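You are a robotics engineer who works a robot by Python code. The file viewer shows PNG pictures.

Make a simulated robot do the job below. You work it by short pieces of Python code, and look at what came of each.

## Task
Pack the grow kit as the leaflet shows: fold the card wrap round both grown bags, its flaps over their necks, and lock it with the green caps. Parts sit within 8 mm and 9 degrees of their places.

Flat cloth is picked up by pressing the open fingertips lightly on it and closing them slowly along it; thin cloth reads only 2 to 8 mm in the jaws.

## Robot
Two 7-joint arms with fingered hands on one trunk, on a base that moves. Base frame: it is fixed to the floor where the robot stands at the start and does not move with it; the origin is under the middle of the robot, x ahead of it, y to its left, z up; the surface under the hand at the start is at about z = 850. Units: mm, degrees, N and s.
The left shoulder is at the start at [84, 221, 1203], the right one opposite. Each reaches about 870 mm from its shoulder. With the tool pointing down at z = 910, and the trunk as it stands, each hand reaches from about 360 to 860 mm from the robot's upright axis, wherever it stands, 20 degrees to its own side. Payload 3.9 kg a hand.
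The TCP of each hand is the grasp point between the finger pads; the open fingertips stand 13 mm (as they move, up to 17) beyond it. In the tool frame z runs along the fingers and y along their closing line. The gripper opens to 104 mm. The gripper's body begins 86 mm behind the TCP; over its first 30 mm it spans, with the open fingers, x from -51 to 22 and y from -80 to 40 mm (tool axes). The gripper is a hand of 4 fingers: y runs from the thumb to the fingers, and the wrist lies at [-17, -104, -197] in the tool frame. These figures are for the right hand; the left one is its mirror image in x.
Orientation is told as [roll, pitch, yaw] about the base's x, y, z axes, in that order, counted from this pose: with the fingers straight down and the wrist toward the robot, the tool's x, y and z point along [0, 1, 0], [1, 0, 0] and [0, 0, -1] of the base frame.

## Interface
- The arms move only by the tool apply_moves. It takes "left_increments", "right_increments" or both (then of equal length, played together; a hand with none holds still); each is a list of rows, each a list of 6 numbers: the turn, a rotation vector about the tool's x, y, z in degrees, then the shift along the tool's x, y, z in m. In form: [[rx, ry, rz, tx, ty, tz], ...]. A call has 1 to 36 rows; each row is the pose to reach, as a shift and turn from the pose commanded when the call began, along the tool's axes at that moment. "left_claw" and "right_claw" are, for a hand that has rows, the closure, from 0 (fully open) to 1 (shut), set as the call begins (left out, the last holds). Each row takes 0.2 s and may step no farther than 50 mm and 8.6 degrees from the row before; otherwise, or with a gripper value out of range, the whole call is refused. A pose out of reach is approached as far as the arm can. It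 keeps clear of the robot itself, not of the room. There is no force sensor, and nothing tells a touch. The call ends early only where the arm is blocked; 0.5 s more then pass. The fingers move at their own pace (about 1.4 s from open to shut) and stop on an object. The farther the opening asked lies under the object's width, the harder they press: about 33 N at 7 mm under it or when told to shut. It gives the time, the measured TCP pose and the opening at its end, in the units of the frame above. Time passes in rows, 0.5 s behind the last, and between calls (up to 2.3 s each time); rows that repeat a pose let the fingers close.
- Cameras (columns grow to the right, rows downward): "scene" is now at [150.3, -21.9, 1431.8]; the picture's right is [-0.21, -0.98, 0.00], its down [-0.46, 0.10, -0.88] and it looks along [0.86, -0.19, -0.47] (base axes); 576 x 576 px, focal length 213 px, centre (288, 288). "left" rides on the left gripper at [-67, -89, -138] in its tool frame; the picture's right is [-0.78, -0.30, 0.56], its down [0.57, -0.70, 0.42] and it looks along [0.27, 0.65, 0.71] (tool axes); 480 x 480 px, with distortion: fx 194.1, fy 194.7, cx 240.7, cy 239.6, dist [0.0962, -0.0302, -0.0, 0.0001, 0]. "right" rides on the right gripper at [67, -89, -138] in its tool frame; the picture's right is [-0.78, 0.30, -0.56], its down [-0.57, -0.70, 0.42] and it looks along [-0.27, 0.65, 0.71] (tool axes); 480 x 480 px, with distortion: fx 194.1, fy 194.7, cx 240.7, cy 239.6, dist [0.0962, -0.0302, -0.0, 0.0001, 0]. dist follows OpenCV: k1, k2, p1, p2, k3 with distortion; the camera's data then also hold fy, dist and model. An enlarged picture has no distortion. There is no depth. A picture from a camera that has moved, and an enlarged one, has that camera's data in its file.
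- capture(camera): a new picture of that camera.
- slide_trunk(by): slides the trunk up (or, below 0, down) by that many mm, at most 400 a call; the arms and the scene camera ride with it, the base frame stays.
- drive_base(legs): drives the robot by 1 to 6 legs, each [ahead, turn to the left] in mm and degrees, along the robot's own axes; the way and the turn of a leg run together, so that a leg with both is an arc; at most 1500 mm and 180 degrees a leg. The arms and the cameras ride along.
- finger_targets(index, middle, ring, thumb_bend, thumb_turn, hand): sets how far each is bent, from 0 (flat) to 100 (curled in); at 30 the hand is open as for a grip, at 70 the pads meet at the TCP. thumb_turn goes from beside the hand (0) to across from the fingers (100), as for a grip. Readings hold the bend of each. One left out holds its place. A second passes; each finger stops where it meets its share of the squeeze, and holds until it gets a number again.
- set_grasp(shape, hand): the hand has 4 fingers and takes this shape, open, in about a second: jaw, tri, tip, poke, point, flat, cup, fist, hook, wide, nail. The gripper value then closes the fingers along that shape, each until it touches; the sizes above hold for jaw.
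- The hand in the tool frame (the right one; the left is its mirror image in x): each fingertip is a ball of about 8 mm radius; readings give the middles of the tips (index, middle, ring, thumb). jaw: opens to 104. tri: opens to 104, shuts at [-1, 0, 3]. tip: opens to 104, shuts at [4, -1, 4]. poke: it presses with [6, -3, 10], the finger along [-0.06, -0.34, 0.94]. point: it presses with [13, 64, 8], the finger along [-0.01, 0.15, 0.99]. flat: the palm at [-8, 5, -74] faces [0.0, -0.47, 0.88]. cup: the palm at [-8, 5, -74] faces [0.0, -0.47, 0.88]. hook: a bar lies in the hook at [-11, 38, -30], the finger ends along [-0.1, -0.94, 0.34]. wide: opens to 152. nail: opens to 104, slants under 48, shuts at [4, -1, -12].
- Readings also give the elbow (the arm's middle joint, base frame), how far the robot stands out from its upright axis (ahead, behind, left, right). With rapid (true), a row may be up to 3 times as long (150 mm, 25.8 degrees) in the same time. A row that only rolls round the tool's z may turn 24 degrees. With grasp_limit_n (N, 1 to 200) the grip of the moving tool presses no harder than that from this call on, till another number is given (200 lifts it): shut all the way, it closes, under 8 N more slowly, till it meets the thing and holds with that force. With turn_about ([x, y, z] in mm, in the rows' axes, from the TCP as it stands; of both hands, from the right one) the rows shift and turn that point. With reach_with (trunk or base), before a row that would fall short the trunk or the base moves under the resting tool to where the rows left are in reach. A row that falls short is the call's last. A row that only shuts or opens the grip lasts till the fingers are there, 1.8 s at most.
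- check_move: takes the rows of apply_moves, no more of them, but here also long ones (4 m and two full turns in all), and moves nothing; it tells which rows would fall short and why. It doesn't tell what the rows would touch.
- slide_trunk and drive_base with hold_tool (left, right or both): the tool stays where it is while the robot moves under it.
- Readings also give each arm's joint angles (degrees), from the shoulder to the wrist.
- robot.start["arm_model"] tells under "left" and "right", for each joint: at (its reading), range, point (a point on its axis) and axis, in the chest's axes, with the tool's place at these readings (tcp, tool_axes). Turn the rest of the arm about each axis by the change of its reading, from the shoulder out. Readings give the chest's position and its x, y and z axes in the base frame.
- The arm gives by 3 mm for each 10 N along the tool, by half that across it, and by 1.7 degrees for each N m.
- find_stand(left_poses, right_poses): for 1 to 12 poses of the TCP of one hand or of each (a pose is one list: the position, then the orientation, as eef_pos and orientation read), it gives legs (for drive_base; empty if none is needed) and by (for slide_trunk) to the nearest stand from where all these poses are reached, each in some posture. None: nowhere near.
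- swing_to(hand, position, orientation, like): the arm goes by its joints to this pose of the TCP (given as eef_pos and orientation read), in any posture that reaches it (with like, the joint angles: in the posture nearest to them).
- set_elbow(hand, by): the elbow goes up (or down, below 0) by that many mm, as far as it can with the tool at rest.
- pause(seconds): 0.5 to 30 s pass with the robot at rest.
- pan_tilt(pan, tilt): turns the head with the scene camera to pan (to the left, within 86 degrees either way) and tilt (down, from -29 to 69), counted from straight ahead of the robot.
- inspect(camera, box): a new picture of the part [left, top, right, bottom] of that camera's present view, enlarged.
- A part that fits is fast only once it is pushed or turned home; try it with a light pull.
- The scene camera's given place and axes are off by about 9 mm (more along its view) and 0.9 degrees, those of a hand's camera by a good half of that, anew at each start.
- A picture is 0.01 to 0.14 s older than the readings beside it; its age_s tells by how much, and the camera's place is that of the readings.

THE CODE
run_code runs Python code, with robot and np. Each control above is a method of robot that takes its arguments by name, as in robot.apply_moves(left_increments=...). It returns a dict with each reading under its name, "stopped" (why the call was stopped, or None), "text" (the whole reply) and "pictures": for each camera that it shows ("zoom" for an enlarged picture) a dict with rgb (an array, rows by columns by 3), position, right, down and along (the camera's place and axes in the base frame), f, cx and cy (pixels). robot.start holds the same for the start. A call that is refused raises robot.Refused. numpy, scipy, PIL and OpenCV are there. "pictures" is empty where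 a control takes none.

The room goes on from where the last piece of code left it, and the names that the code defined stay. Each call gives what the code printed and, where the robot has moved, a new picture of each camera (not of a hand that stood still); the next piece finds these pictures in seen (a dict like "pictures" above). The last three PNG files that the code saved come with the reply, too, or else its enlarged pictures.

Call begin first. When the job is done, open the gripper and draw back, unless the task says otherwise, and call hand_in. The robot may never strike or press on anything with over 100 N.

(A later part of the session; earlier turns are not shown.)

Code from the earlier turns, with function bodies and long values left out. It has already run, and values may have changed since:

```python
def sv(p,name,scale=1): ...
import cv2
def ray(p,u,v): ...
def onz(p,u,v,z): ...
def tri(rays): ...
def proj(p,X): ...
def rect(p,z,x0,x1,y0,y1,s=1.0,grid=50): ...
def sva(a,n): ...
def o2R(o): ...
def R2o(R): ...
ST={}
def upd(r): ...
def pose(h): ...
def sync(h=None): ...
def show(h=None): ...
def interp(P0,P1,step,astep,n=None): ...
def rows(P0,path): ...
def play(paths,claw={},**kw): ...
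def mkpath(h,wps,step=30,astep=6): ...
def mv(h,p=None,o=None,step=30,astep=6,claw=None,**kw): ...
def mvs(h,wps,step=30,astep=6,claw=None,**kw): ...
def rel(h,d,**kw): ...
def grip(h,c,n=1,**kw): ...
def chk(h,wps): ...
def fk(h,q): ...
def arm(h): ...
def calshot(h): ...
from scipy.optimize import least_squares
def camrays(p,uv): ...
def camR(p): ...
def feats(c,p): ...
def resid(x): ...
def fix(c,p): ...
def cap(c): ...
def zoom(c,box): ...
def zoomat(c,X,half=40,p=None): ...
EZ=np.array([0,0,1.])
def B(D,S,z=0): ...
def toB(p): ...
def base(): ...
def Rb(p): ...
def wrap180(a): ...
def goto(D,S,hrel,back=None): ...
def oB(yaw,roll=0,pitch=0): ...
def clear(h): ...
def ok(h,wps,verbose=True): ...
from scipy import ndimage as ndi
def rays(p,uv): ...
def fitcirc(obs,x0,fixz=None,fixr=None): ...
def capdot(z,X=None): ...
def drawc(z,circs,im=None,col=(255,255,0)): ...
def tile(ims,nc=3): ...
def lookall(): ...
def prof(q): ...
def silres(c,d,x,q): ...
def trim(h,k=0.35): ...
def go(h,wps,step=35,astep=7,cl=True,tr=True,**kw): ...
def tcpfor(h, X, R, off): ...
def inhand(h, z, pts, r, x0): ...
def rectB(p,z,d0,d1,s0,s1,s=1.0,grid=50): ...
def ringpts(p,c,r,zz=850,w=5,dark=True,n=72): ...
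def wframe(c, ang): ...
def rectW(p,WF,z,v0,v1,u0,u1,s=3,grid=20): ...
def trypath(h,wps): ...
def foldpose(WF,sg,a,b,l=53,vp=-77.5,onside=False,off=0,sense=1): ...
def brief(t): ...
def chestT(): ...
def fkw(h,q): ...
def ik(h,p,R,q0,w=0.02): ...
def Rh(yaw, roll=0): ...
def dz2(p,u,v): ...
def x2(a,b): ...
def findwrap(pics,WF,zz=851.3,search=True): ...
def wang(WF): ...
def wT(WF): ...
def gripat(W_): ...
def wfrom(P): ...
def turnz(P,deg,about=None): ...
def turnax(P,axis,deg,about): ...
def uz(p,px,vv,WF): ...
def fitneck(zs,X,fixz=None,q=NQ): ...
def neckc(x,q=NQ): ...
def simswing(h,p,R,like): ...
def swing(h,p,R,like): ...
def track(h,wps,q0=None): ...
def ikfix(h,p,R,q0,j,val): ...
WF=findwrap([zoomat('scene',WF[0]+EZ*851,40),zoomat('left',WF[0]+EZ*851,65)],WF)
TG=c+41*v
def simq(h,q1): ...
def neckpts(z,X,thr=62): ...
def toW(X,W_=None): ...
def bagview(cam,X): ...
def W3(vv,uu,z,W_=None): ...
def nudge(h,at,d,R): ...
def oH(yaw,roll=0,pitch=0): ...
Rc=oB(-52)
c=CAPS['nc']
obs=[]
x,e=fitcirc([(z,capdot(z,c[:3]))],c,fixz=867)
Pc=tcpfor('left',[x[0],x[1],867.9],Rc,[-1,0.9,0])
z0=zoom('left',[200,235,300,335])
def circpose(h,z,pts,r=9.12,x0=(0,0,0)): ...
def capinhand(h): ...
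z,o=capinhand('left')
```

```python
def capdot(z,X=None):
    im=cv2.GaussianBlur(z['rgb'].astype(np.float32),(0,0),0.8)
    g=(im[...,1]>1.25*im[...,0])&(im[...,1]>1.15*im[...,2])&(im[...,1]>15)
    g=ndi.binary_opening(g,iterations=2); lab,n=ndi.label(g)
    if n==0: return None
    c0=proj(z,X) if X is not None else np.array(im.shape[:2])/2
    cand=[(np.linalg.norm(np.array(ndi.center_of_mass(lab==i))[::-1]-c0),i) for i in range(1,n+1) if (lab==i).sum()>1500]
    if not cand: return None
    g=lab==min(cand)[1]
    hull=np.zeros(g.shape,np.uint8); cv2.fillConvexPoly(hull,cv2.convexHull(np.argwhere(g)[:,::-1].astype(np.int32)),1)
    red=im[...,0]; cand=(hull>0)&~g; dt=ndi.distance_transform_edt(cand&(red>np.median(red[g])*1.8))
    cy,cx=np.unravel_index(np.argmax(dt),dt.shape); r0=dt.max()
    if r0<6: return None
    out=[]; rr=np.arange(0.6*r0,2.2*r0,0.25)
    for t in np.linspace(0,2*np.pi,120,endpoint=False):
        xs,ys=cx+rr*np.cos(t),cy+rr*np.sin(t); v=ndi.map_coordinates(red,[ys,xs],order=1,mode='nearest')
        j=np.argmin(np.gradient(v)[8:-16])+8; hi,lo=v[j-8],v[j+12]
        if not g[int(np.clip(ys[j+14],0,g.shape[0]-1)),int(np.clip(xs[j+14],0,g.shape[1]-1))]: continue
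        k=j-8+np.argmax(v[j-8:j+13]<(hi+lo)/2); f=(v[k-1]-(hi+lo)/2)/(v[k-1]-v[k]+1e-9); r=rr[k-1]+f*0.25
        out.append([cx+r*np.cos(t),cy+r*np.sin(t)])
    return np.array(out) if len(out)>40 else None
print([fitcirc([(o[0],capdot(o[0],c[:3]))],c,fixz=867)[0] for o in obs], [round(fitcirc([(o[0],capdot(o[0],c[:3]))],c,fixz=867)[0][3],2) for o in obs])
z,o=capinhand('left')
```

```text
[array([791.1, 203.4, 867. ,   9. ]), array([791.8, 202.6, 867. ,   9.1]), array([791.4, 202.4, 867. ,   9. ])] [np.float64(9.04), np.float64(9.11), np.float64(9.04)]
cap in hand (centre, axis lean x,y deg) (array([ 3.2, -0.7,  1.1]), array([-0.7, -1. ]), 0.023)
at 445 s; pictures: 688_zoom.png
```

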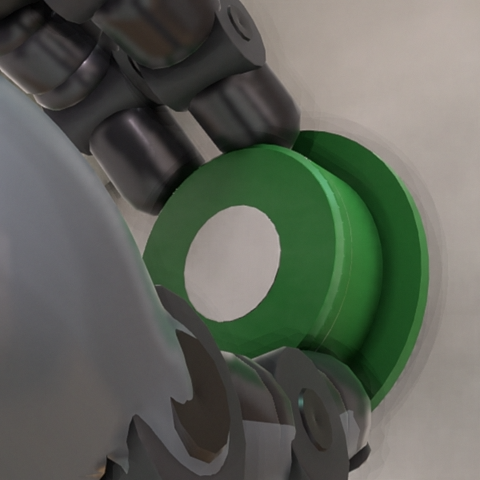

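```python
for w in [(B(350,100,1030),Rc),(B(300,70,1140),Rc),(B(240,0,1190),oB(-48))]:
    go('left',[w],step=30); show('left')
z,o=capinhand('left')
r=goto(-410,-700,-25,back=False)
upd(robot.pan_tilt(pan=20,tilt=50)); show(); clear('left')
z,o=capinhand('left')
```

```text
left TCP(B) [ 352.6  100.1 1030.1] elbow [  67.5  449.3 1285.7] clear leaflet/shelf {'upper': (316, 241), 'fore': (120, 108), 'hand': (110, 110), 'cam': (59, 209)}
left pos [ 781.3  220.8 1030.1] ori [ -0.1   0.1 -43.1] gap 32.1 err [1.7 0.3 0.1] elb [ 445.2  522.2 1285.9] q [ 20.4  59.5 -32.3  89.1  53.1 -44.4  15. ]
left TCP(B) [ 299.3   70.8 1138.2] elbow [  75.1  470.  1321.7] clear leaflet/shelf {'upper': (348, 225), 'fore': (180, 62), 'hand': (119, 63), 'cam': (138, 166)}
left pos [ 733.   183.8 1138.2] ori [  0.2  -0.1 -43.7] gap 31.9 err [-0.6  0.4 -1.2] elb [ 449.7  545.3 1321.9] q [ 20.7  67.3 -26.9 108.5  52.9 -57.3  27.1]
left TCP(B) [ 240.2   -2.  1188.9] elbow [  93.   418.5 1310.8] clear leaflet/shelf {'upper': (296, 209), 'fore': (205, 119), 'hand': (128, 92), 'cam': (194, 204)}
left pos [ 685.6  102.9 1188.9] ori [  0.1  -0.2 -39.6] gap 31.9 err [ 0.3 -1.3 -0.7] elb [ 475.8  495.6 1312.2] q [ 31.4  59.8 -32.1 114.7  44.2 -72.   42.2]
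cap in hand (centre, axis lean x,y deg) (array([ 3.7, -2.1,  1.3]), array([-0.6, -0.4]), 0.024)
[[0.0, -50.91212390641766], [924.7897729993315, 0.0], [0.0, 67.41212390641766]] -> base [-410.1 -698.4] -25.2 stopped None
left pos [ 791.2 -634.7 1190. ] ori [  0.1   0.  -23. ] gap 32.2 err [ 0.1  0.  -0.1] elb [ 481.9 -315.9 1309.2] q [ 31.3  59.6 -32.2 114.8  43.9 -72.4  42.7]
right pos [  548.4 -1075.6  1139.2] ori [  0.2 -14.9 -16.6] gap 46.9 err [-0.1  0.2  0.1] elb [   86.9 -1195.5  1366.3] q [  0.1  81.3 -33.5 135.5   5.6 -50.8  79.3]
left TCP(B) [ 233.  -747.1 1190. ] elbow [ -23.5 -384.5 1309.7] clear leaflet/shelf {'upper': (240, 324), 'fore': (248, 148), 'hand': (422, 101), 'cam': (493, 212)}
cap in hand (centre, axis lean x,y deg) (array([ 3.6, -0.2,  2.3]), array([ 2. , -0.4]), 0.02)
at 461 s; pictures: scene, right, left, 696_zoom.png, 700_zoom.png
```

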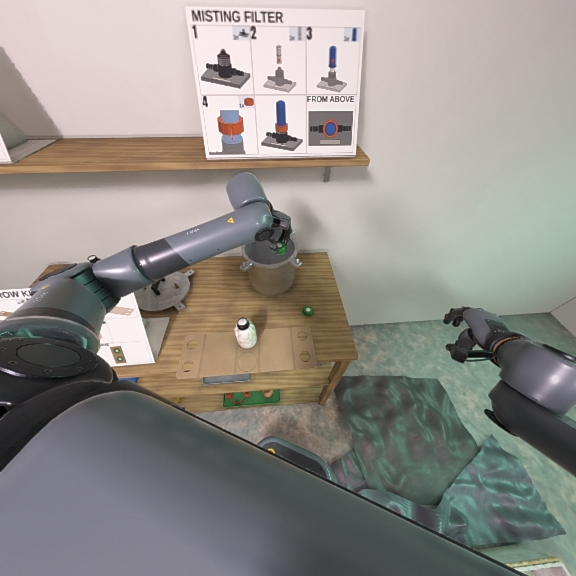

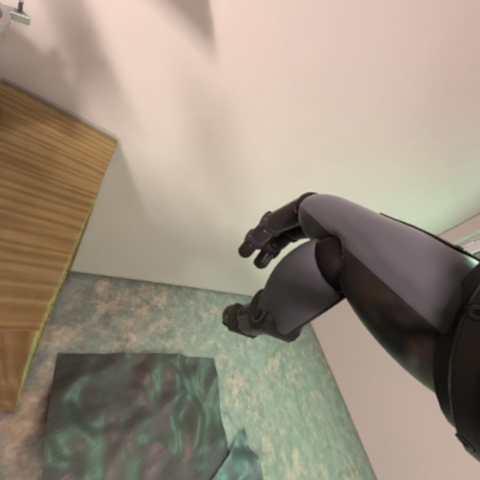

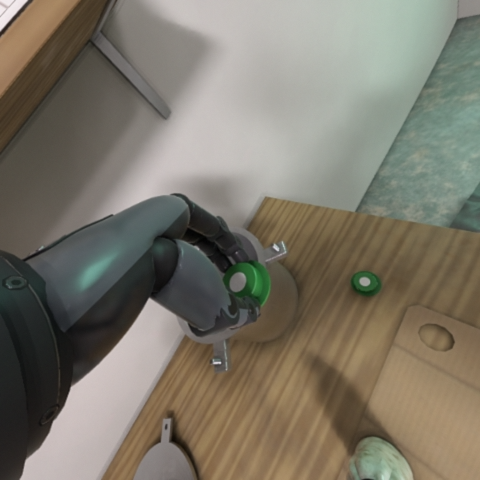

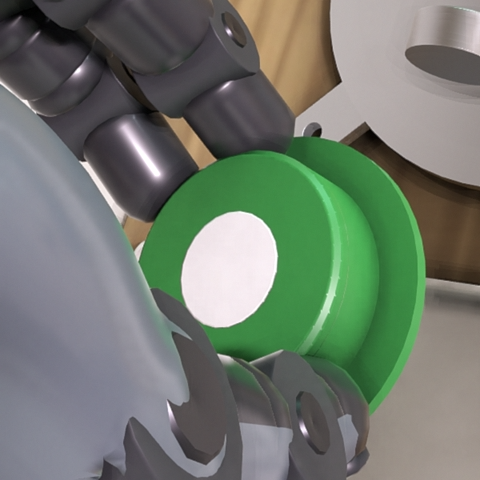

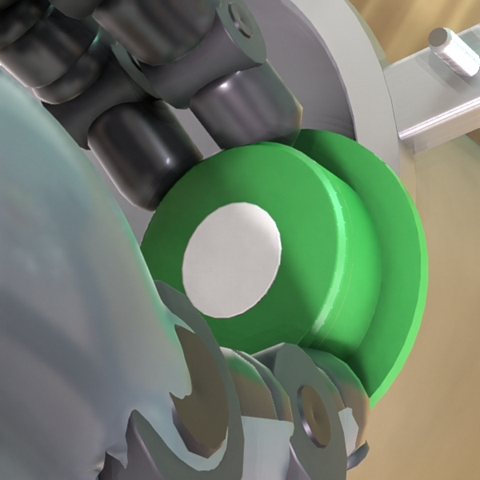

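```python
def clearbag(h):
    pts,t=arm(h); P=[toB(x) for x in (pts[3],pts[5])]; X=P[0]+(P[1]-P[0])*np.linspace(0,1,30)[:,None]
    return int(min(np.min(np.linalg.norm(X-[d,-610,985],axis=1)) for d in (94,12))-52-25)
Rc=oB(-30)
for w in [(B(170,-900,1120),Rc),(B(195,-940,980),Rc),(B(200,-940,890),Rc),(B(200,-940,872),Rc)]:
    go('left',[w],step=30,cl=False); print(clearbag('left'))
mv('left',B(200,-940,865.3),None,step=3); show('left')
grip('left',0.45); rel('left',(0,0,50),step=15)
z=zoomat('left',B(200,-940,864),50); x,e=fitcirc([(z,capdot(z,B(200,-940,864)))],[*B(200,-940,864),9.05],fixz=864); print(toB(x[:3]),x[3],e)
go('left',[(B(170,-880,1100),Rc),(Rb((590,190,1200)),oH(-5))]); show('left')
```

```text
211
156
127
124
left pos [ 787.  -831.8  865.2] ori [ -0.1   0.  -21.4] gap 31.2 err [-0.8 -1.4 -0.1] elb [ 472.6 -552.4 1214.5] q [ 41.3   9.3 -64.1  41.8  10.3 -35.5  63.5]
[ 198.4 -936.6  864. ] 9.04276314366086 0.026979244152324156
left TCP(B) [ 169.5 -878.7 1100.2] elbow [ -21.1 -481.3 1250.9] clear leaflet/shelf {'upper': (251, 336), 'fore': (259, 230), 'hand': (512, 207), 'cam': (602, 301)}
left TCP(B) [ 201.9 -780.3 1199.4] elbow [ -18.8 -403.8 1300.9] clear leaflet/shelf {'upper': (237, 321), 'fore': (245, 184), 'hand': (458, 121), 'cam': (534, 241)}
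left pos [ 765.5 -672.2 1199.4] ori [ -0.1   0.  -21.4] gap 58.9 err [-1.6 -1.2 -0.4] elb [ 492.4 -332.8 1303.9] q [ 33.6  55.6 -34.5 118.8  39.5 -78.9  49.3]
at 473 s; pictures: scene, left, 714_zoom.png
```

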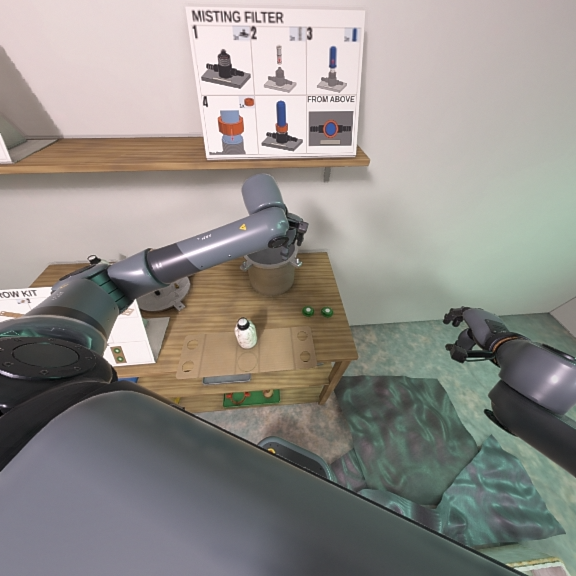

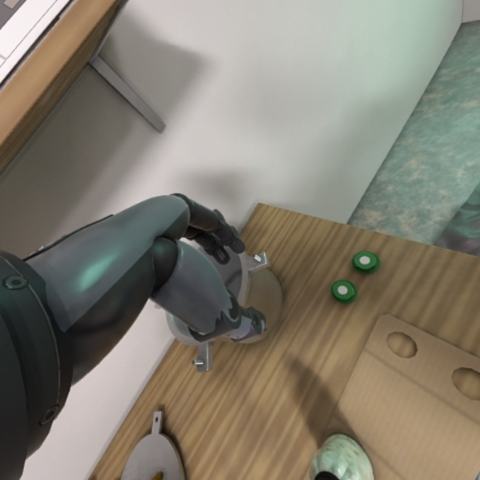

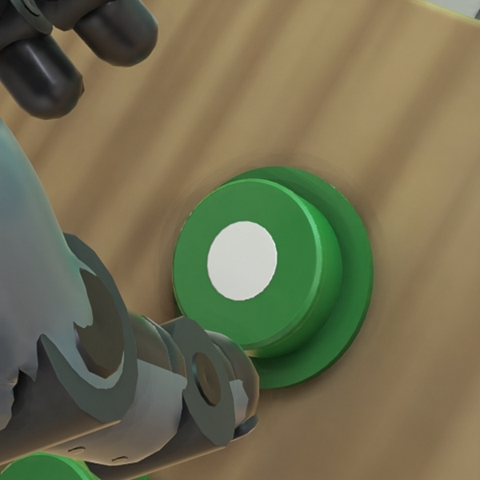

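```python
r=goto(-335,210,-44,back=True)
upd(robot.pan_tilt(pan=40,tilt=45)); show(); clear('left')
Rb_=oB(-42); X=np.array([894.3,175.3,993.])
grip('left',0.5,grasp_limit_n=20)
for w in [(B(290,50,1170),Rb_),(B(400,70,1080),Rb_),(B(455,60,1065),Rb_)]:
    go('left',[w]); show('left')
z=zoomat('left',X-[0,0,10],40); x,e,n=fitneck([z],X,fixz=993); print(x,e); sva(drawc(z,neckc(x)),'a.png')
```

```text
[[0.0, -69.42283229961743], [-911.542824859659, 0.0], [0.0, 50.72283229961744]] -> base [-344.4  221.3] -42.5 stopped None
left pos [ 671.2   62.2 1200.9] ori [  0.   -0.1 -38.6] gap 58.9 err [0.3 0.  0. ] elb [ 510.5  466.9 1299.5] q [ 33.7  55.6 -34.5 118.7  39.5 -78.9  49.2]
right pos [ 345.9 -259.  1140. ] ori [  0.  -14.9 -33.7] gap 46.9 err [-0.1  0.1  0. ] elb [-127.6 -237.4 1364.3] q [  0.   81.2 -33.5 135.5   5.5 -50.9  79.2]
left TCP(B) [ 219.8  -40.  1200.9] elbow [ 120.3  384.  1301.7] clear leaflet/shelf {'upper': (258, 186), 'fore': (201, 141), 'hand': (133, 103), 'cam': (212, 222)}
left TCP(B) [ 291.2   52.1 1170.1] elbow [  99.2  458.4 1312.6] clear leaflet/shelf {'upper': (328, 203), 'fore': (199, 78), 'hand': (137, 62), 'cam': (170, 161)}
left pos [ 727.9  164.1 1170.1] ori [ -0.3   0.  -33.5] gap 51.4 err [0.6 1.5 0.1] elb [ 478.2  536.1 1311.3] q [ 18.9  65.5 -23.7 117.2  43.5 -68.5  43.9]
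left TCP(B) [ 401.8   68.7 1078. ] elbow [ 105.1  417.7 1289.8] clear leaflet/shelf {'upper': (282, 204), 'fore': (156, 51), 'hand': (167, 53), 'cam': (125, 146)}
left pos [ 834.7  197.2 1078. ] ori [ -0.3   0.  -33.5] gap 51.4 err [ 1.3 -0.7 -1.3] elb [ 490.6  495.7 1288.5] q [ 25.1  57.7 -29.7  88.   46.8 -52.7  26.7]
left TCP(B) [ 457.2   59.8 1064.7] elbow [ 123.2  364.5 1294. ] clear leaflet/shelf {'upper': (238, 185), 'fore': (162, 56), 'hand': (208, 63), 'cam': (162, 148)}
left pos [ 890.8  196.8 1064.7] ori [  0.1   0.3 -32.9] gap 51.4 err [ 1.4  0.1 -0.2] elb [ 510.5  447.7 1292.7] q [ 35.5  51.8 -32.9  69.2  51.7 -49.7  16.4]
[894.2 176.1 993. ] 0.2093170879198567
at 491 s; pictures: scene, right, left, a.png
```

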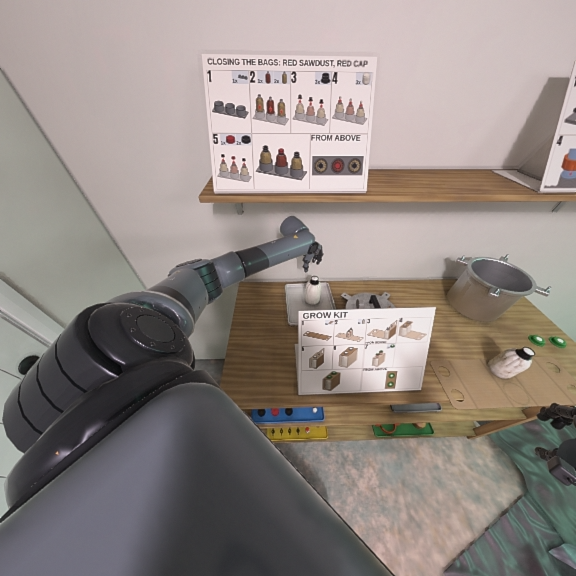

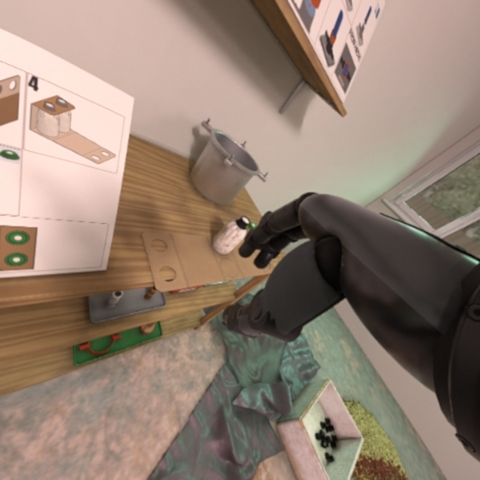

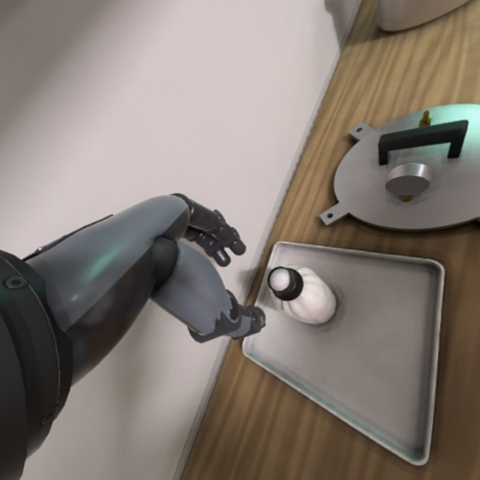

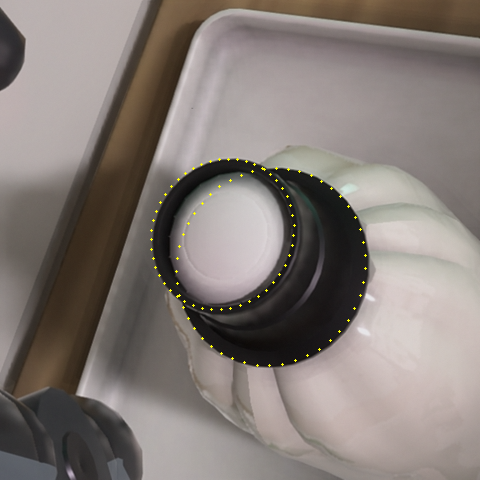

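```python
X=np.array([894.2,175.7,993.]); Pb=tcpfor('left',X+[0,0,-7.5],Rb_,[-1.5,0.5,0])
go('left',[(Pb+[0,0,45],Rb_),(Pb+[0,0,20],Rb_),(Pb,Rb_)],step=12); show('left')
grip('left',1.0,grasp_limit_n=20); show('left'); print(ST['left_fingertips'])
z0=zoom('left',[190,225,330,365]); 
rel('left',(0,0,12),step=4); show('left'); print(ST['left_fingertips'])
z1=zoom('left',[190,225,330,365]); sva(tile([z0['rgb'],z1['rgb']],2),'a.png')
```

```text
left TCP(B) [ 457.6   37.  1030.9] elbow [ 117.9  333.6 1282.8] clear leaflet/shelf {'upper': (209, 194), 'fore': (130, 86), 'hand': (187, 97), 'cam': (149, 181)}
left TCP(B) [ 454.4   38.1 1006. ] elbow [ 113.2  327.9 1275.1] clear leaflet/shelf {'upper': (201, 201), 'fore': (115, 107), 'hand': (175, 123), 'cam': (139, 206)}
left TCP(B) [456.   39.8 986.3] elbow [ 109.9  317.3 1269.9] clear leaflet/shelf {'upper': (191, 207), 'fore': (102, 123), 'hand': (166, 145), 'cam': (137, 227)}
left pos [892.6 176.9 986.3] ori [  0.1  -0.2 -33.5] gap 51.4 err [-0.2  1.4  0.5] elb [ 508.9  397.1 1272.5] q [ 38.4  41.5 -37.   52.8  50.1 -39.4  11.7]
left pos [892.8 176.6 986.1] ori [  0.1  -0.5 -33.6] gap 25.3 err [-0.   1.1  0.3] elb [ 508.9  399.9 1269. ] q [ 38.3  41.5 -36.9  52.9  49.9 -39.2  11.8]
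[[-8.2, 19.2, 4.2], [11.6, 19.9, 3.6], [30.1, -7.1, -58.8], [0.1, -21.4, 2.3]]
left pos [892.9 176.2 995.4] ori [  0.2  -0.2 -33.5] gap 24.5 err [ 0.1  0.7 -2.4] elb [ 508.   405.6 1270.6] q [ 37.8  42.9 -36.2  55.8  49.4 -41.1  12.9]
[[-8.7, 18.7, 3.4], [11.6, 19.9, 3.6], [30.4, -5.0, -63.4], [0.4, -18.5, 2.3]]
at 498 s; pictures: scene, left, a.png
```

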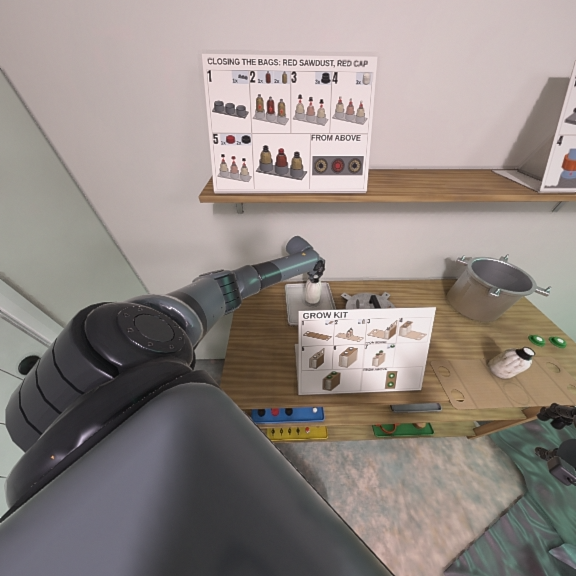

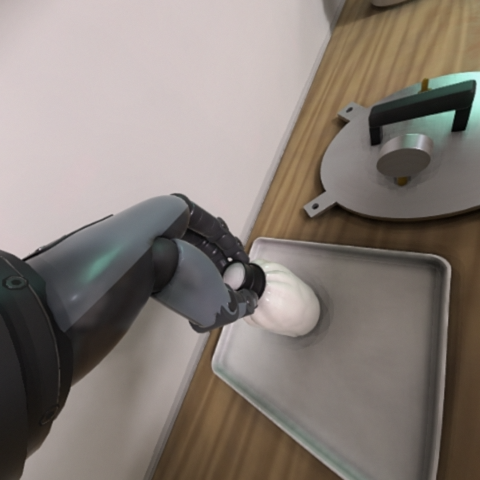

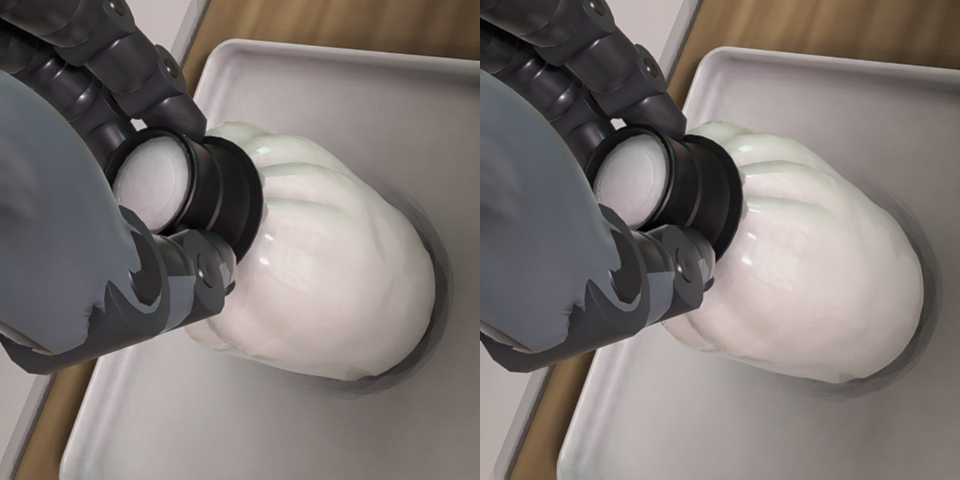

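```python
for w in [(B(445,42,1025),Rb_),(B(335,50,1060),Rb_),(B(270,50,1150),oB(-45)),(B(252,40,1282),oB(-48)),(B(225,-10,1288),oB(-48))]:
    go('left',[w],step=22,astep=5); show('left')
    assert ST['left_joint angles'][1]<100
z1=zoom('left',[190,225,330,365]); sva(tile([z0['rgb'],z1['rgb']],2),'a.png')
```

```text
left TCP(B) [ 443.9   42.4 1023.7] elbow [ 115.3  350.7 1278.4] clear leaflet/shelf {'upper': (219, 198), 'fore': (125, 94), 'hand': (173, 105), 'cam': (133, 190)}
left pos [ 880.3  177.6 1023.7] ori [  0.2   0.2 -33.5] gap 24.4 err [-0.7  0.2 -0.8] elb [ 507.1  432.3 1277.8] q [ 35.2  47.5 -36.1  65.6  48.1 -45.3  18.4]
left TCP(B) [ 334.9   50.6 1059.5] elbow [  88.5  433.6 1270.6] clear leaflet/shelf {'upper': (290, 226), 'fore': (111, 94), 'hand': (102, 96), 'cam': (69, 196)}
left pos [ 771.3  169.2 1059.5] ori [  0.2   0.2 -33.5] gap 24.4 err [-0.1  0.4 -0.3] elb [ 466.7  511.4 1270.6] q [ 18.4  56.  -30.6  99.6  35.6 -55.9  37.7]
left TCP(B) [ 269.    47.2 1149.2] elbow [  91.1  462.2 1298. ] clear leaflet/shelf {'upper': (326, 215), 'fore': (177, 100), 'hand': (107, 91), 'cam': (150, 191)}
left pos [ 706.6  155.9 1149.2] ori [  0.1  -0.4 -36.1] gap 24.4 err [-0.4 -1.9 -0.5] elb [ 466.5  539.1 1299.6] q [ 15.6  63.6 -24.5 119.7  39.5 -67.3  43.7]
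left TCP(B) [ 250.6   37.5 1280.9] elbow [ 118.9  445.3 1346.7] clear leaflet/shelf {'upper': (333, 177), 'fore': (282, 111), 'hand': (218, 47), 'cam': (283, 188)}
left pos [ 689.9  143.5 1280.9] ori [ -0.1  -0.1 -39. ] gap 24.4 err [-0.7 -1.8 -0.7] elb [ 498.6  528.8 1347.6] q [ 27.4  69.2 -16.  125.5  57.  -81.2  42.3]
left TCP(B) [ 225.7   -9.3 1287.5] elbow [ 134.8  399.  1342.2] clear leaflet/shelf {'upper': (292, 162), 'fore': (266, 134), 'hand': (219, 71), 'cam': (294, 213)}
left pos [ 672.4   93.5 1287.5] ori [ -0.1   0.  -39.4] gap 24.4 err [ 0.4  0.5 -0.3] elb [ 520.3  483.9 1341. ] q [ 37.7  63.1 -25.  123.7  53.2 -85.6  46.9]
at 505 s; pictures: scene, left, a.png
```

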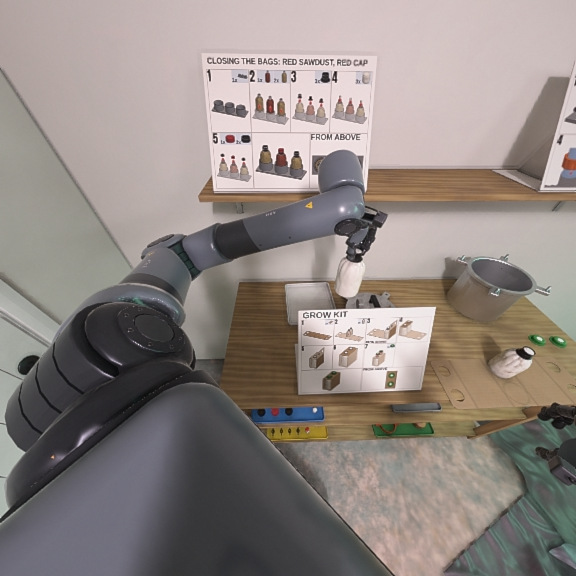

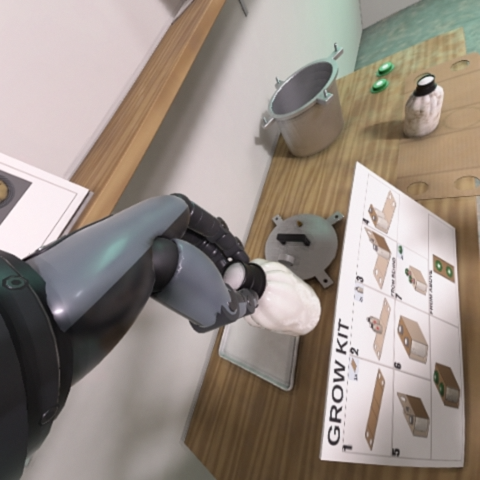

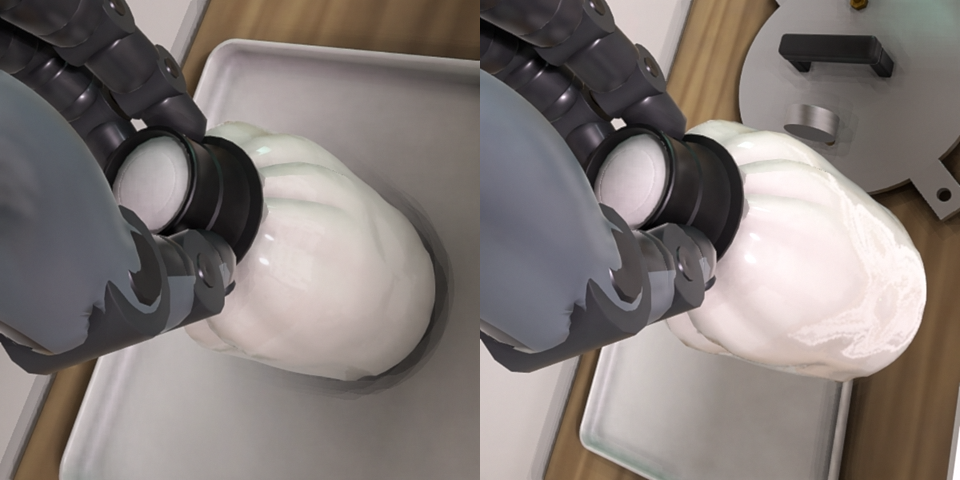

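```python
r=goto(-480,-660,-14,back=False)
upd(robot.pan_tilt(pan=10,tilt=50)); show(); clear('left')
z1=zoom('left',[190,225,330,365]); sva(tile([z0['rgb'],z1['rgb']],2),'a.png')
```

```text
[[0.0, -56.24872842338817], [891.6752038334345, 0.0], [0.0, 84.74872842338817]] -> base [-485.4 -645.5] -14.7 stopped None
left pos [ 660.7 -489.8 1287.2] ori [ -0.1   0.1 -11.7] gap 22.8 err [ 0.3 -0.2  0.1] elb [ 343.8 -214.5 1343.9] q [ 37.4  63.1 -24.9 123.8  53.2 -85.6  46.9]
right pos [ 535.2 -952.2 1140.7] ori [  0.1 -14.9  -6.1] gap 46.9 err [-0.3 -0.3  0. ] elb [  104.8 -1154.1  1362.7] q [ -0.1  81.3 -33.2 135.7   5.7 -51.   79.1]
left TCP(B) [ 125.9 -584.1 1287.2] elbow [-144.4 -263.  1341.9] clear leaflet/shelf {'upper': (338, 440), 'fore': (336, 268), 'hand': (342, 175), 'cam': (455, 310)}
at 518 s; pictures: scene, right, left, a.png
```

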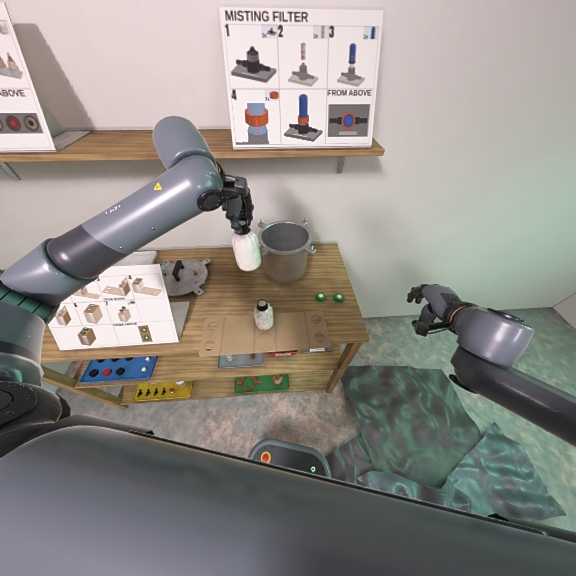

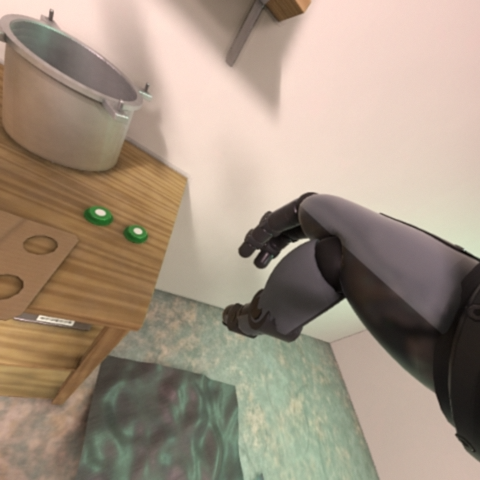

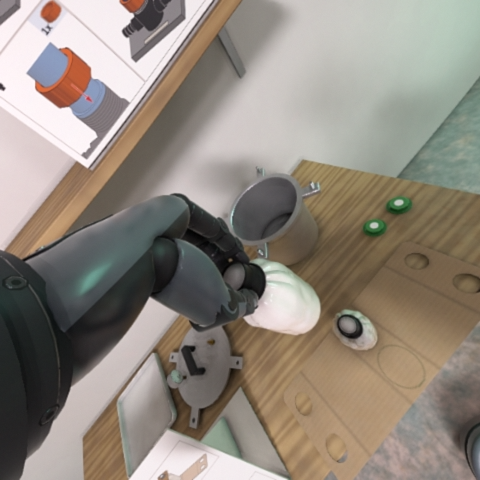

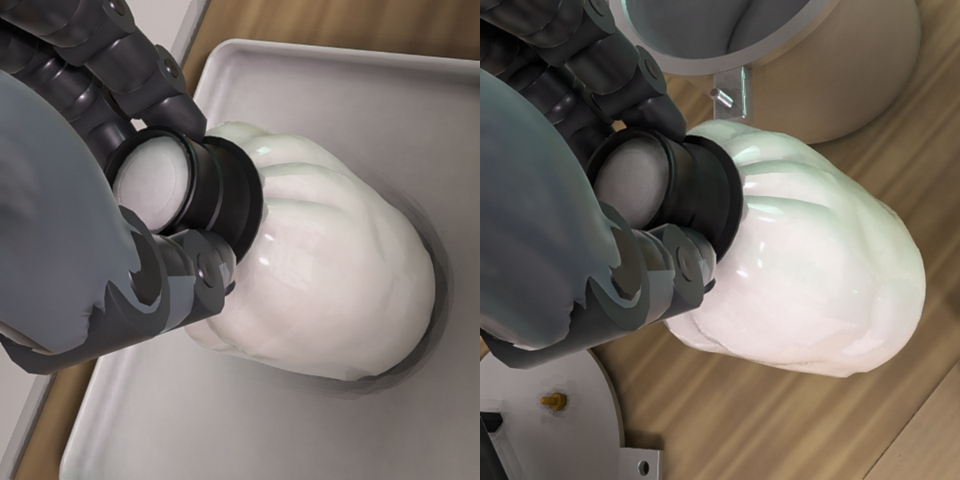

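```python
go('right',[(B(40,-880,1060),oB(30,0,-10)),(B(60,-820,970),oB(65,0,0))],cl=False); show('right')
X=np.r_[TG[:2],991.3]
for cam in ('right','scene','left'): bagview(cam,X)
```

```text
right pos [ 631.8 -731.5  969.1] ori [ 0.  -0.4 73.4] gap 46.9 err [ 0.4  0.9 -0.6] elb [  359.3 -1016.5  1332.2] q [ 60.4  39.8 -82.4  81.3  98.1 -34.8 -39.9]
right neck [43.1  3.2] 0.56 circle [-39.8   0.9] 0.3 neck err [1.  2.3]
scene neck [41.9 -1.1] 0.33 circle [-40.6  -1.3] 0.29 neck err [0.5 0.2]
left neck [42.7  0.8] 0.12 circle [-39.1   0.7] 0.27 neck err [-0.2  0.1]
at 521 s; pictures: scene, right, 764_zoom.png, 766_zoom.png, 767_zoom.png
```

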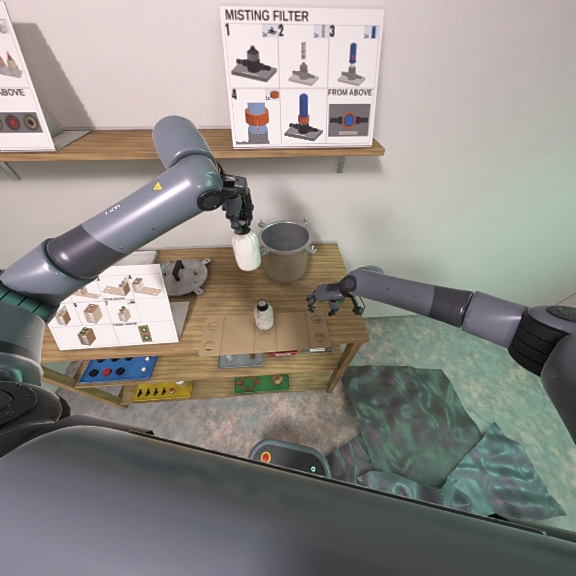

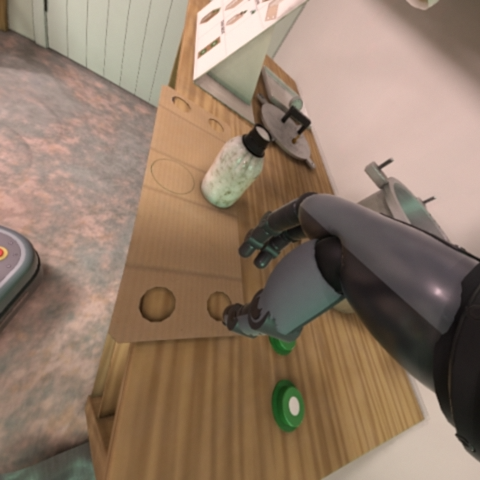

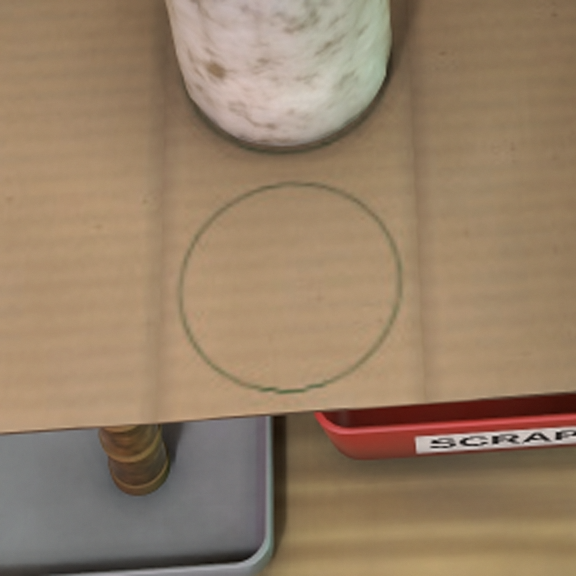

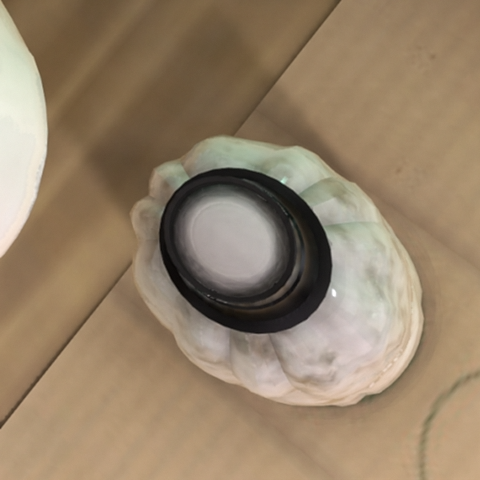

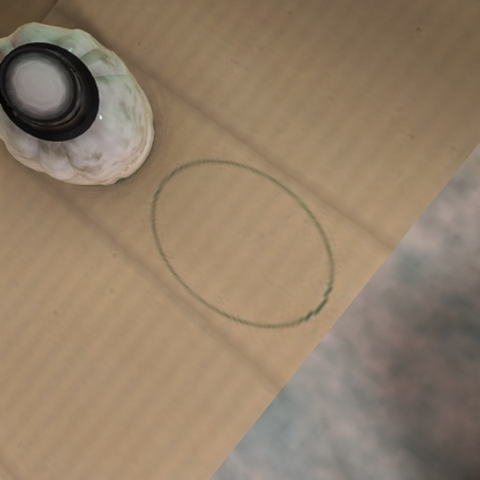

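```python
WF=wframe(W3(1.4,0.3,0)[:2],wang(WF))
Rl=oB(-30)
for w in [(W3(-50,0,1180),Rl),(W3(-48,0,1050),Rl),(W3(-42,0,994),Rl)]:
    go('left',[w],step=20,astep=4); show('left')
p=pose('left')[0]; Xb=np.r_[p[:2],890]
zs_=[zoomat('right',Xb,50),zoomat('scene',Xb,24),zoomat('left',Xb,50)]
sva(tile([cv2.resize(drawc(z,[[p[0],p[1],p[2]-126,35],[*W3(-41,0,851.3),35]]),(640,640)) for z in zs_]),'a.png'); print(toW(p))
```

```text
left TCP(B) [   3.5 -610.1 1178.7] elbow [-213.7 -228.4 1298.7] clear leaflet/shelf {'upper': (376, 513), 'fore': (357, 383), 'hand': (339, 312), 'cam': (461, 440)}
left pos [ 543.6 -534.  1178.7] ori [  0.    0.1 -21.3] gap 23.3 err [-0.5 -0.1 -0.8] elb [ 271.  -188.1 1299.6] q [ 16.1  64.6 -32.  143.2  35.3 -76.7  51.5]
left TCP(B) [   8.  -609.7 1049.3] elbow [-246.6 -238.9 1256.3] clear leaflet/shelf {'upper': (384, 553), 'fore': (321, 397), 'hand': (300, 365), 'cam': (414, 469)}
left pos [ 548.  -532.9 1049.3] ori [  0.    0.1 -21.3] gap 23.3 err [ 1.1  0.4 -0.5] elb [ 240.4 -208.5 1258.7] q [  8.4  57.7 -44.8 129.1  16.1 -61.6  51. ]
left TCP(B) [  11.2 -611.4  994.8] elbow [-256.8 -252.2 1234.9] clear leaflet/shelf {'upper': (382, 567), 'fore': (303, 413), 'hand': (289, 396), 'cam': (396, 489)}
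left pos [ 551.4 -534.1  994.8] ori [ -0.1   0.2 -21.3] gap 23.3 err [-0.5 -1.   0.5] elb [ 232.  -218.7 1237.3] q [  6.8  52.9 -48.2 120.2  10.4 -55.1  50.6]
[-43.   -1.4]
at 526 s; pictures: scene, left, a.png
```

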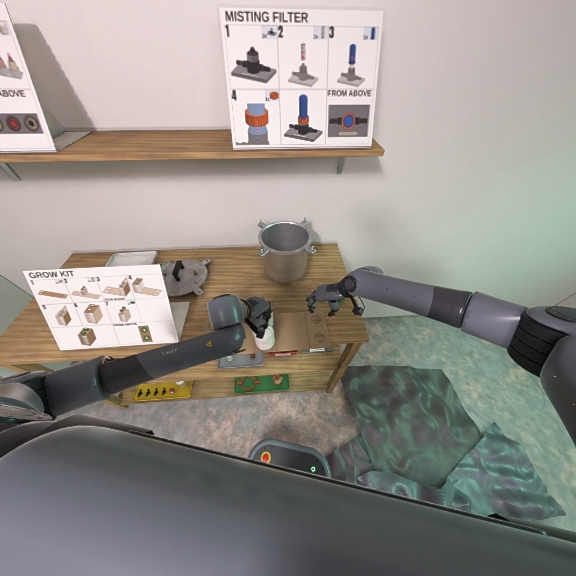

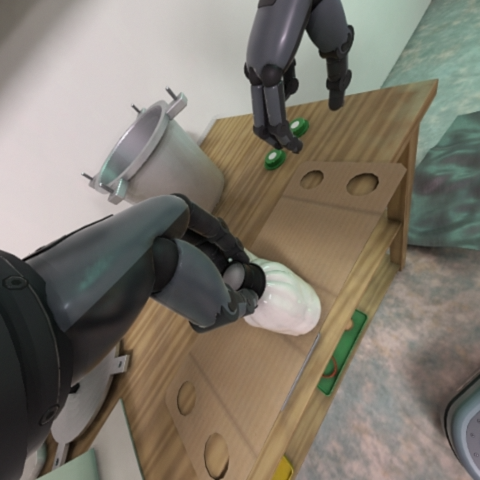

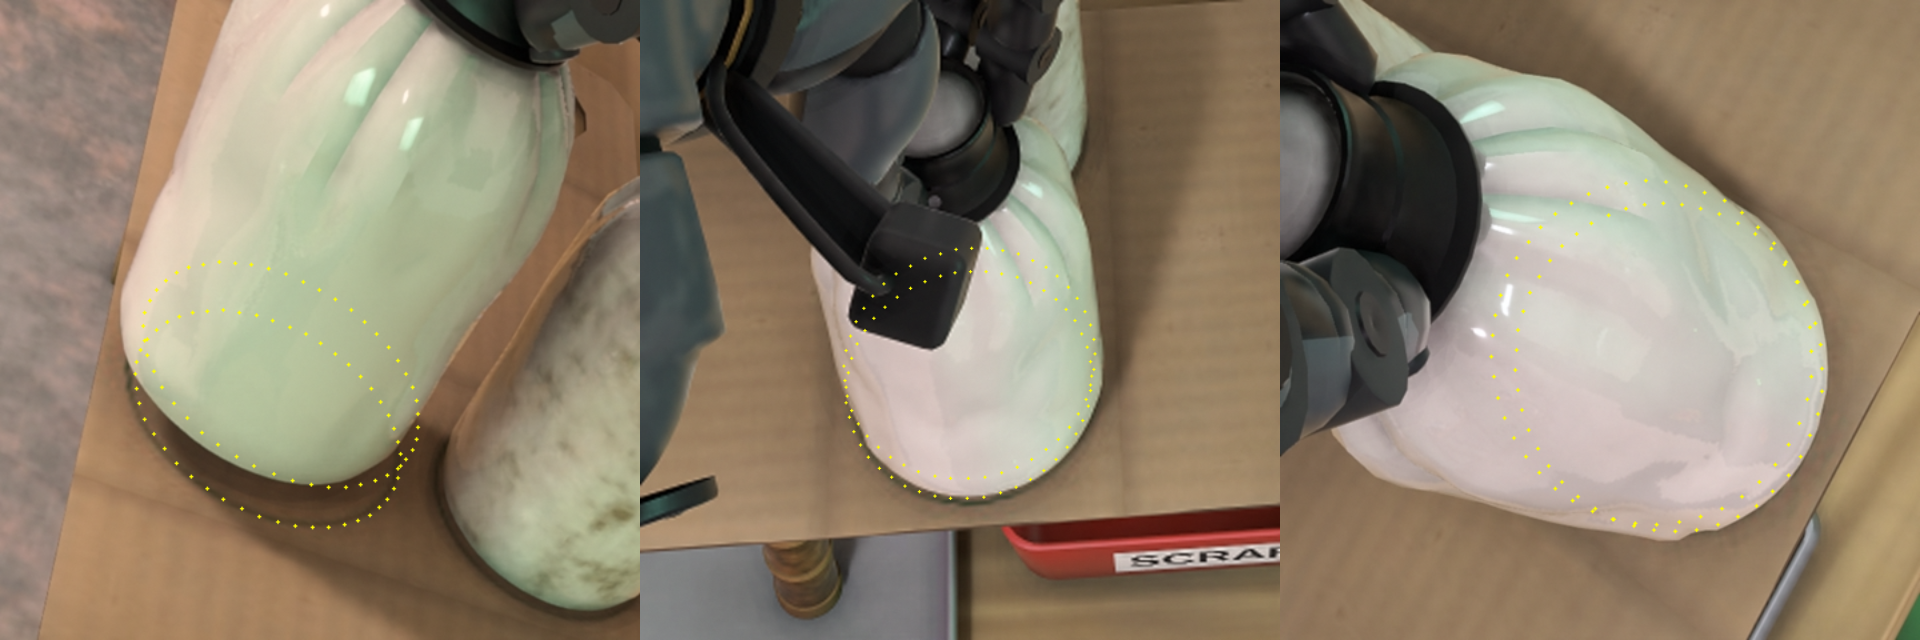

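```python
go('left',[(W3(-37.5,-0.8,989),Rl)],step=3,cl=False); show('left')
mv('left',W3(-37.5,-0.8,984.3),None,step=1.5); show('left')
za=zoomat('right',W3(-41,0,915),70)
grip('left',0.72); grip('left',0.58); show('left')
zb=zoomat('right',W3(-41,0,915),70)
rel('left',(0,0,35),step=10)
def necks(cam,guess=((41,0),(-41,0)),zt=992):
    p=cap(cam); out=[];zz=[]
    for g in guess:
        X=W3(g[0],g[1],zt); z=zoomat(cam,X-[0,0,10],35 if cam!='scene' else 24,p); x,e,n=fitneck([z],X,fixz=zt); out.append((toW(x),round(e,2))); zz.append(z)
    print(cam,out); return zz
ZS=[]
for w in [(W3(-20,30,1080),oB(-30)),(W3(-10,50,1070),oB(-10))]:
    go('left',[w],cl=False); ZS.append(necks('left'))
ZS.append(necks('right'))
sva(tile([za['rgb'],zb['rgb']],2),'a.png')
```

```text
left pos [ 557.6 -532.8  987.7] ori [  0.1  -0.2 -21.2] gap 23.3 err [ 0.5 -0.1 -0.8] elb [ 233.9 -220.3 1233. ] q [  7.1  52.2 -48.3 118.5   9.8 -54.   50.4]
left pos [ 557.4 -531.9  985. ] ori [  0.1  -0.2 -21.2] gap 23.3 err [0.6 0.7 0.7] elb [ 233.3 -220.4 1229.6] q [  6.8  51.9 -48.5 117.9   9.3 -53.5  50.5]
left pos [ 557.8 -531.7  984.8] ori [  0.1  -0.2 -21.2] gap 44.7 err [1.  0.9 0.5] elb [ 230.7 -221.9 1229.3] q [  6.9  51.9 -48.5 117.8   9.3 -53.4  50.4]
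left [(array([40.1, -0.2]), 0.33), (array([-40.9,  -0.6]), 0.11)]
left [(array([40.1,  0.9]), 0.3), (array([-41.1,   0.1]), 0.13)]
right [(array([40. ,  1.2]), 0.77), (array([-41.4,   1.4]), 0.6)]
at 534 s; pictures: scene, left, a.png
```

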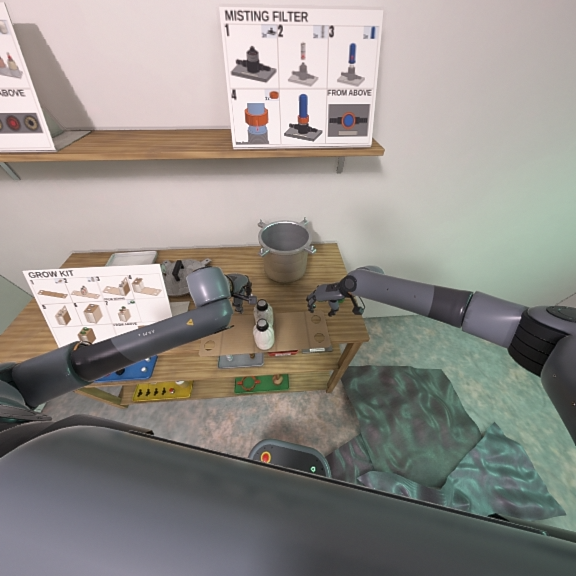

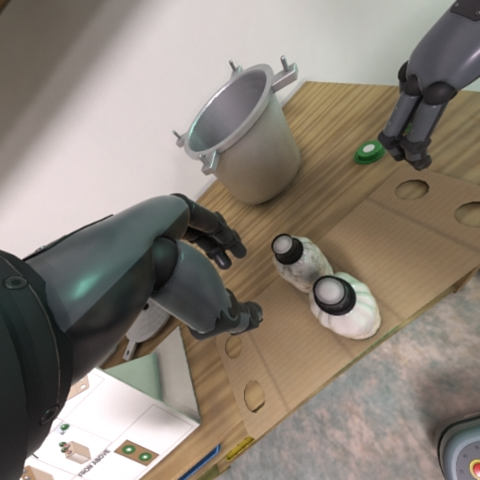

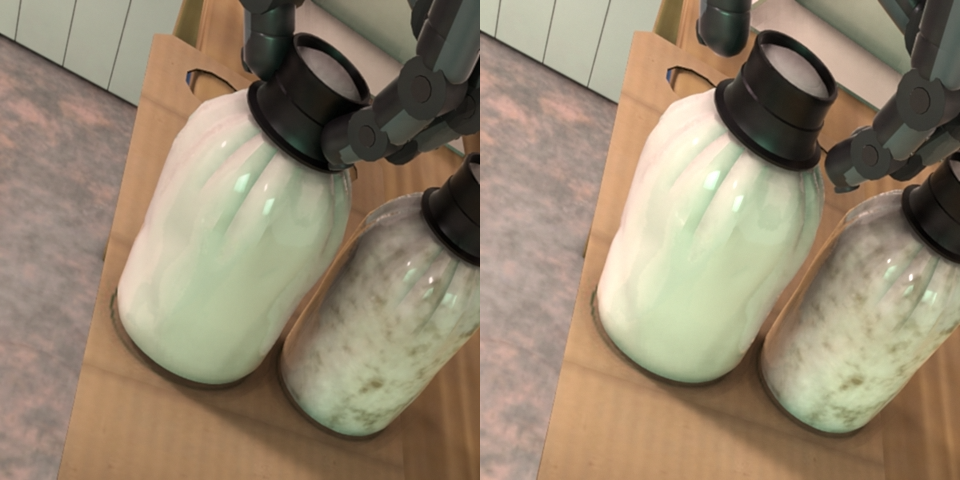

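```python
go('right',[(B(50,-880,1060),oB(30,0,-10)),(B(20,-960,1130),oB(0,0,-15))],cl=False)
go('left',[(B(40,-560,1150),oB(-20))],cl=False)
r=goto(-480,-612,0)
upd(robot.pan_tilt(pan=0,tilt=45)); show(); print(ST['chest position'])
```

```text
[[0.0, 95.45723352509538], [33.974963099698336, 0.0], [0.0, -80.65723352509536]] -> base [-482.5 -612.8] -0.5 stopped None
left pos [ 516.3 -326.3 1149.5] ori [-0.3  0.   2.6] gap 44.7 err [ 0.8  1.  -0.4] elb [ 126.2 -111.3 1304.5] q [  9.5  67.6 -28.6 137.7  32.2 -71.3  55.2]
right pos [ 655.7 -702.6 1130.8] ori [  0.  -14.8  22.8] gap 46.9 err [ 1.  -0.5 -0.2] elb [  310.7 -1053.9  1320.5] q [ 25.9  69.4 -51.2 123.5  15.2 -46.4  64.5]
[65.1, -607.6, 1420.1]
at 547 s; pictures: scene, right, left
```

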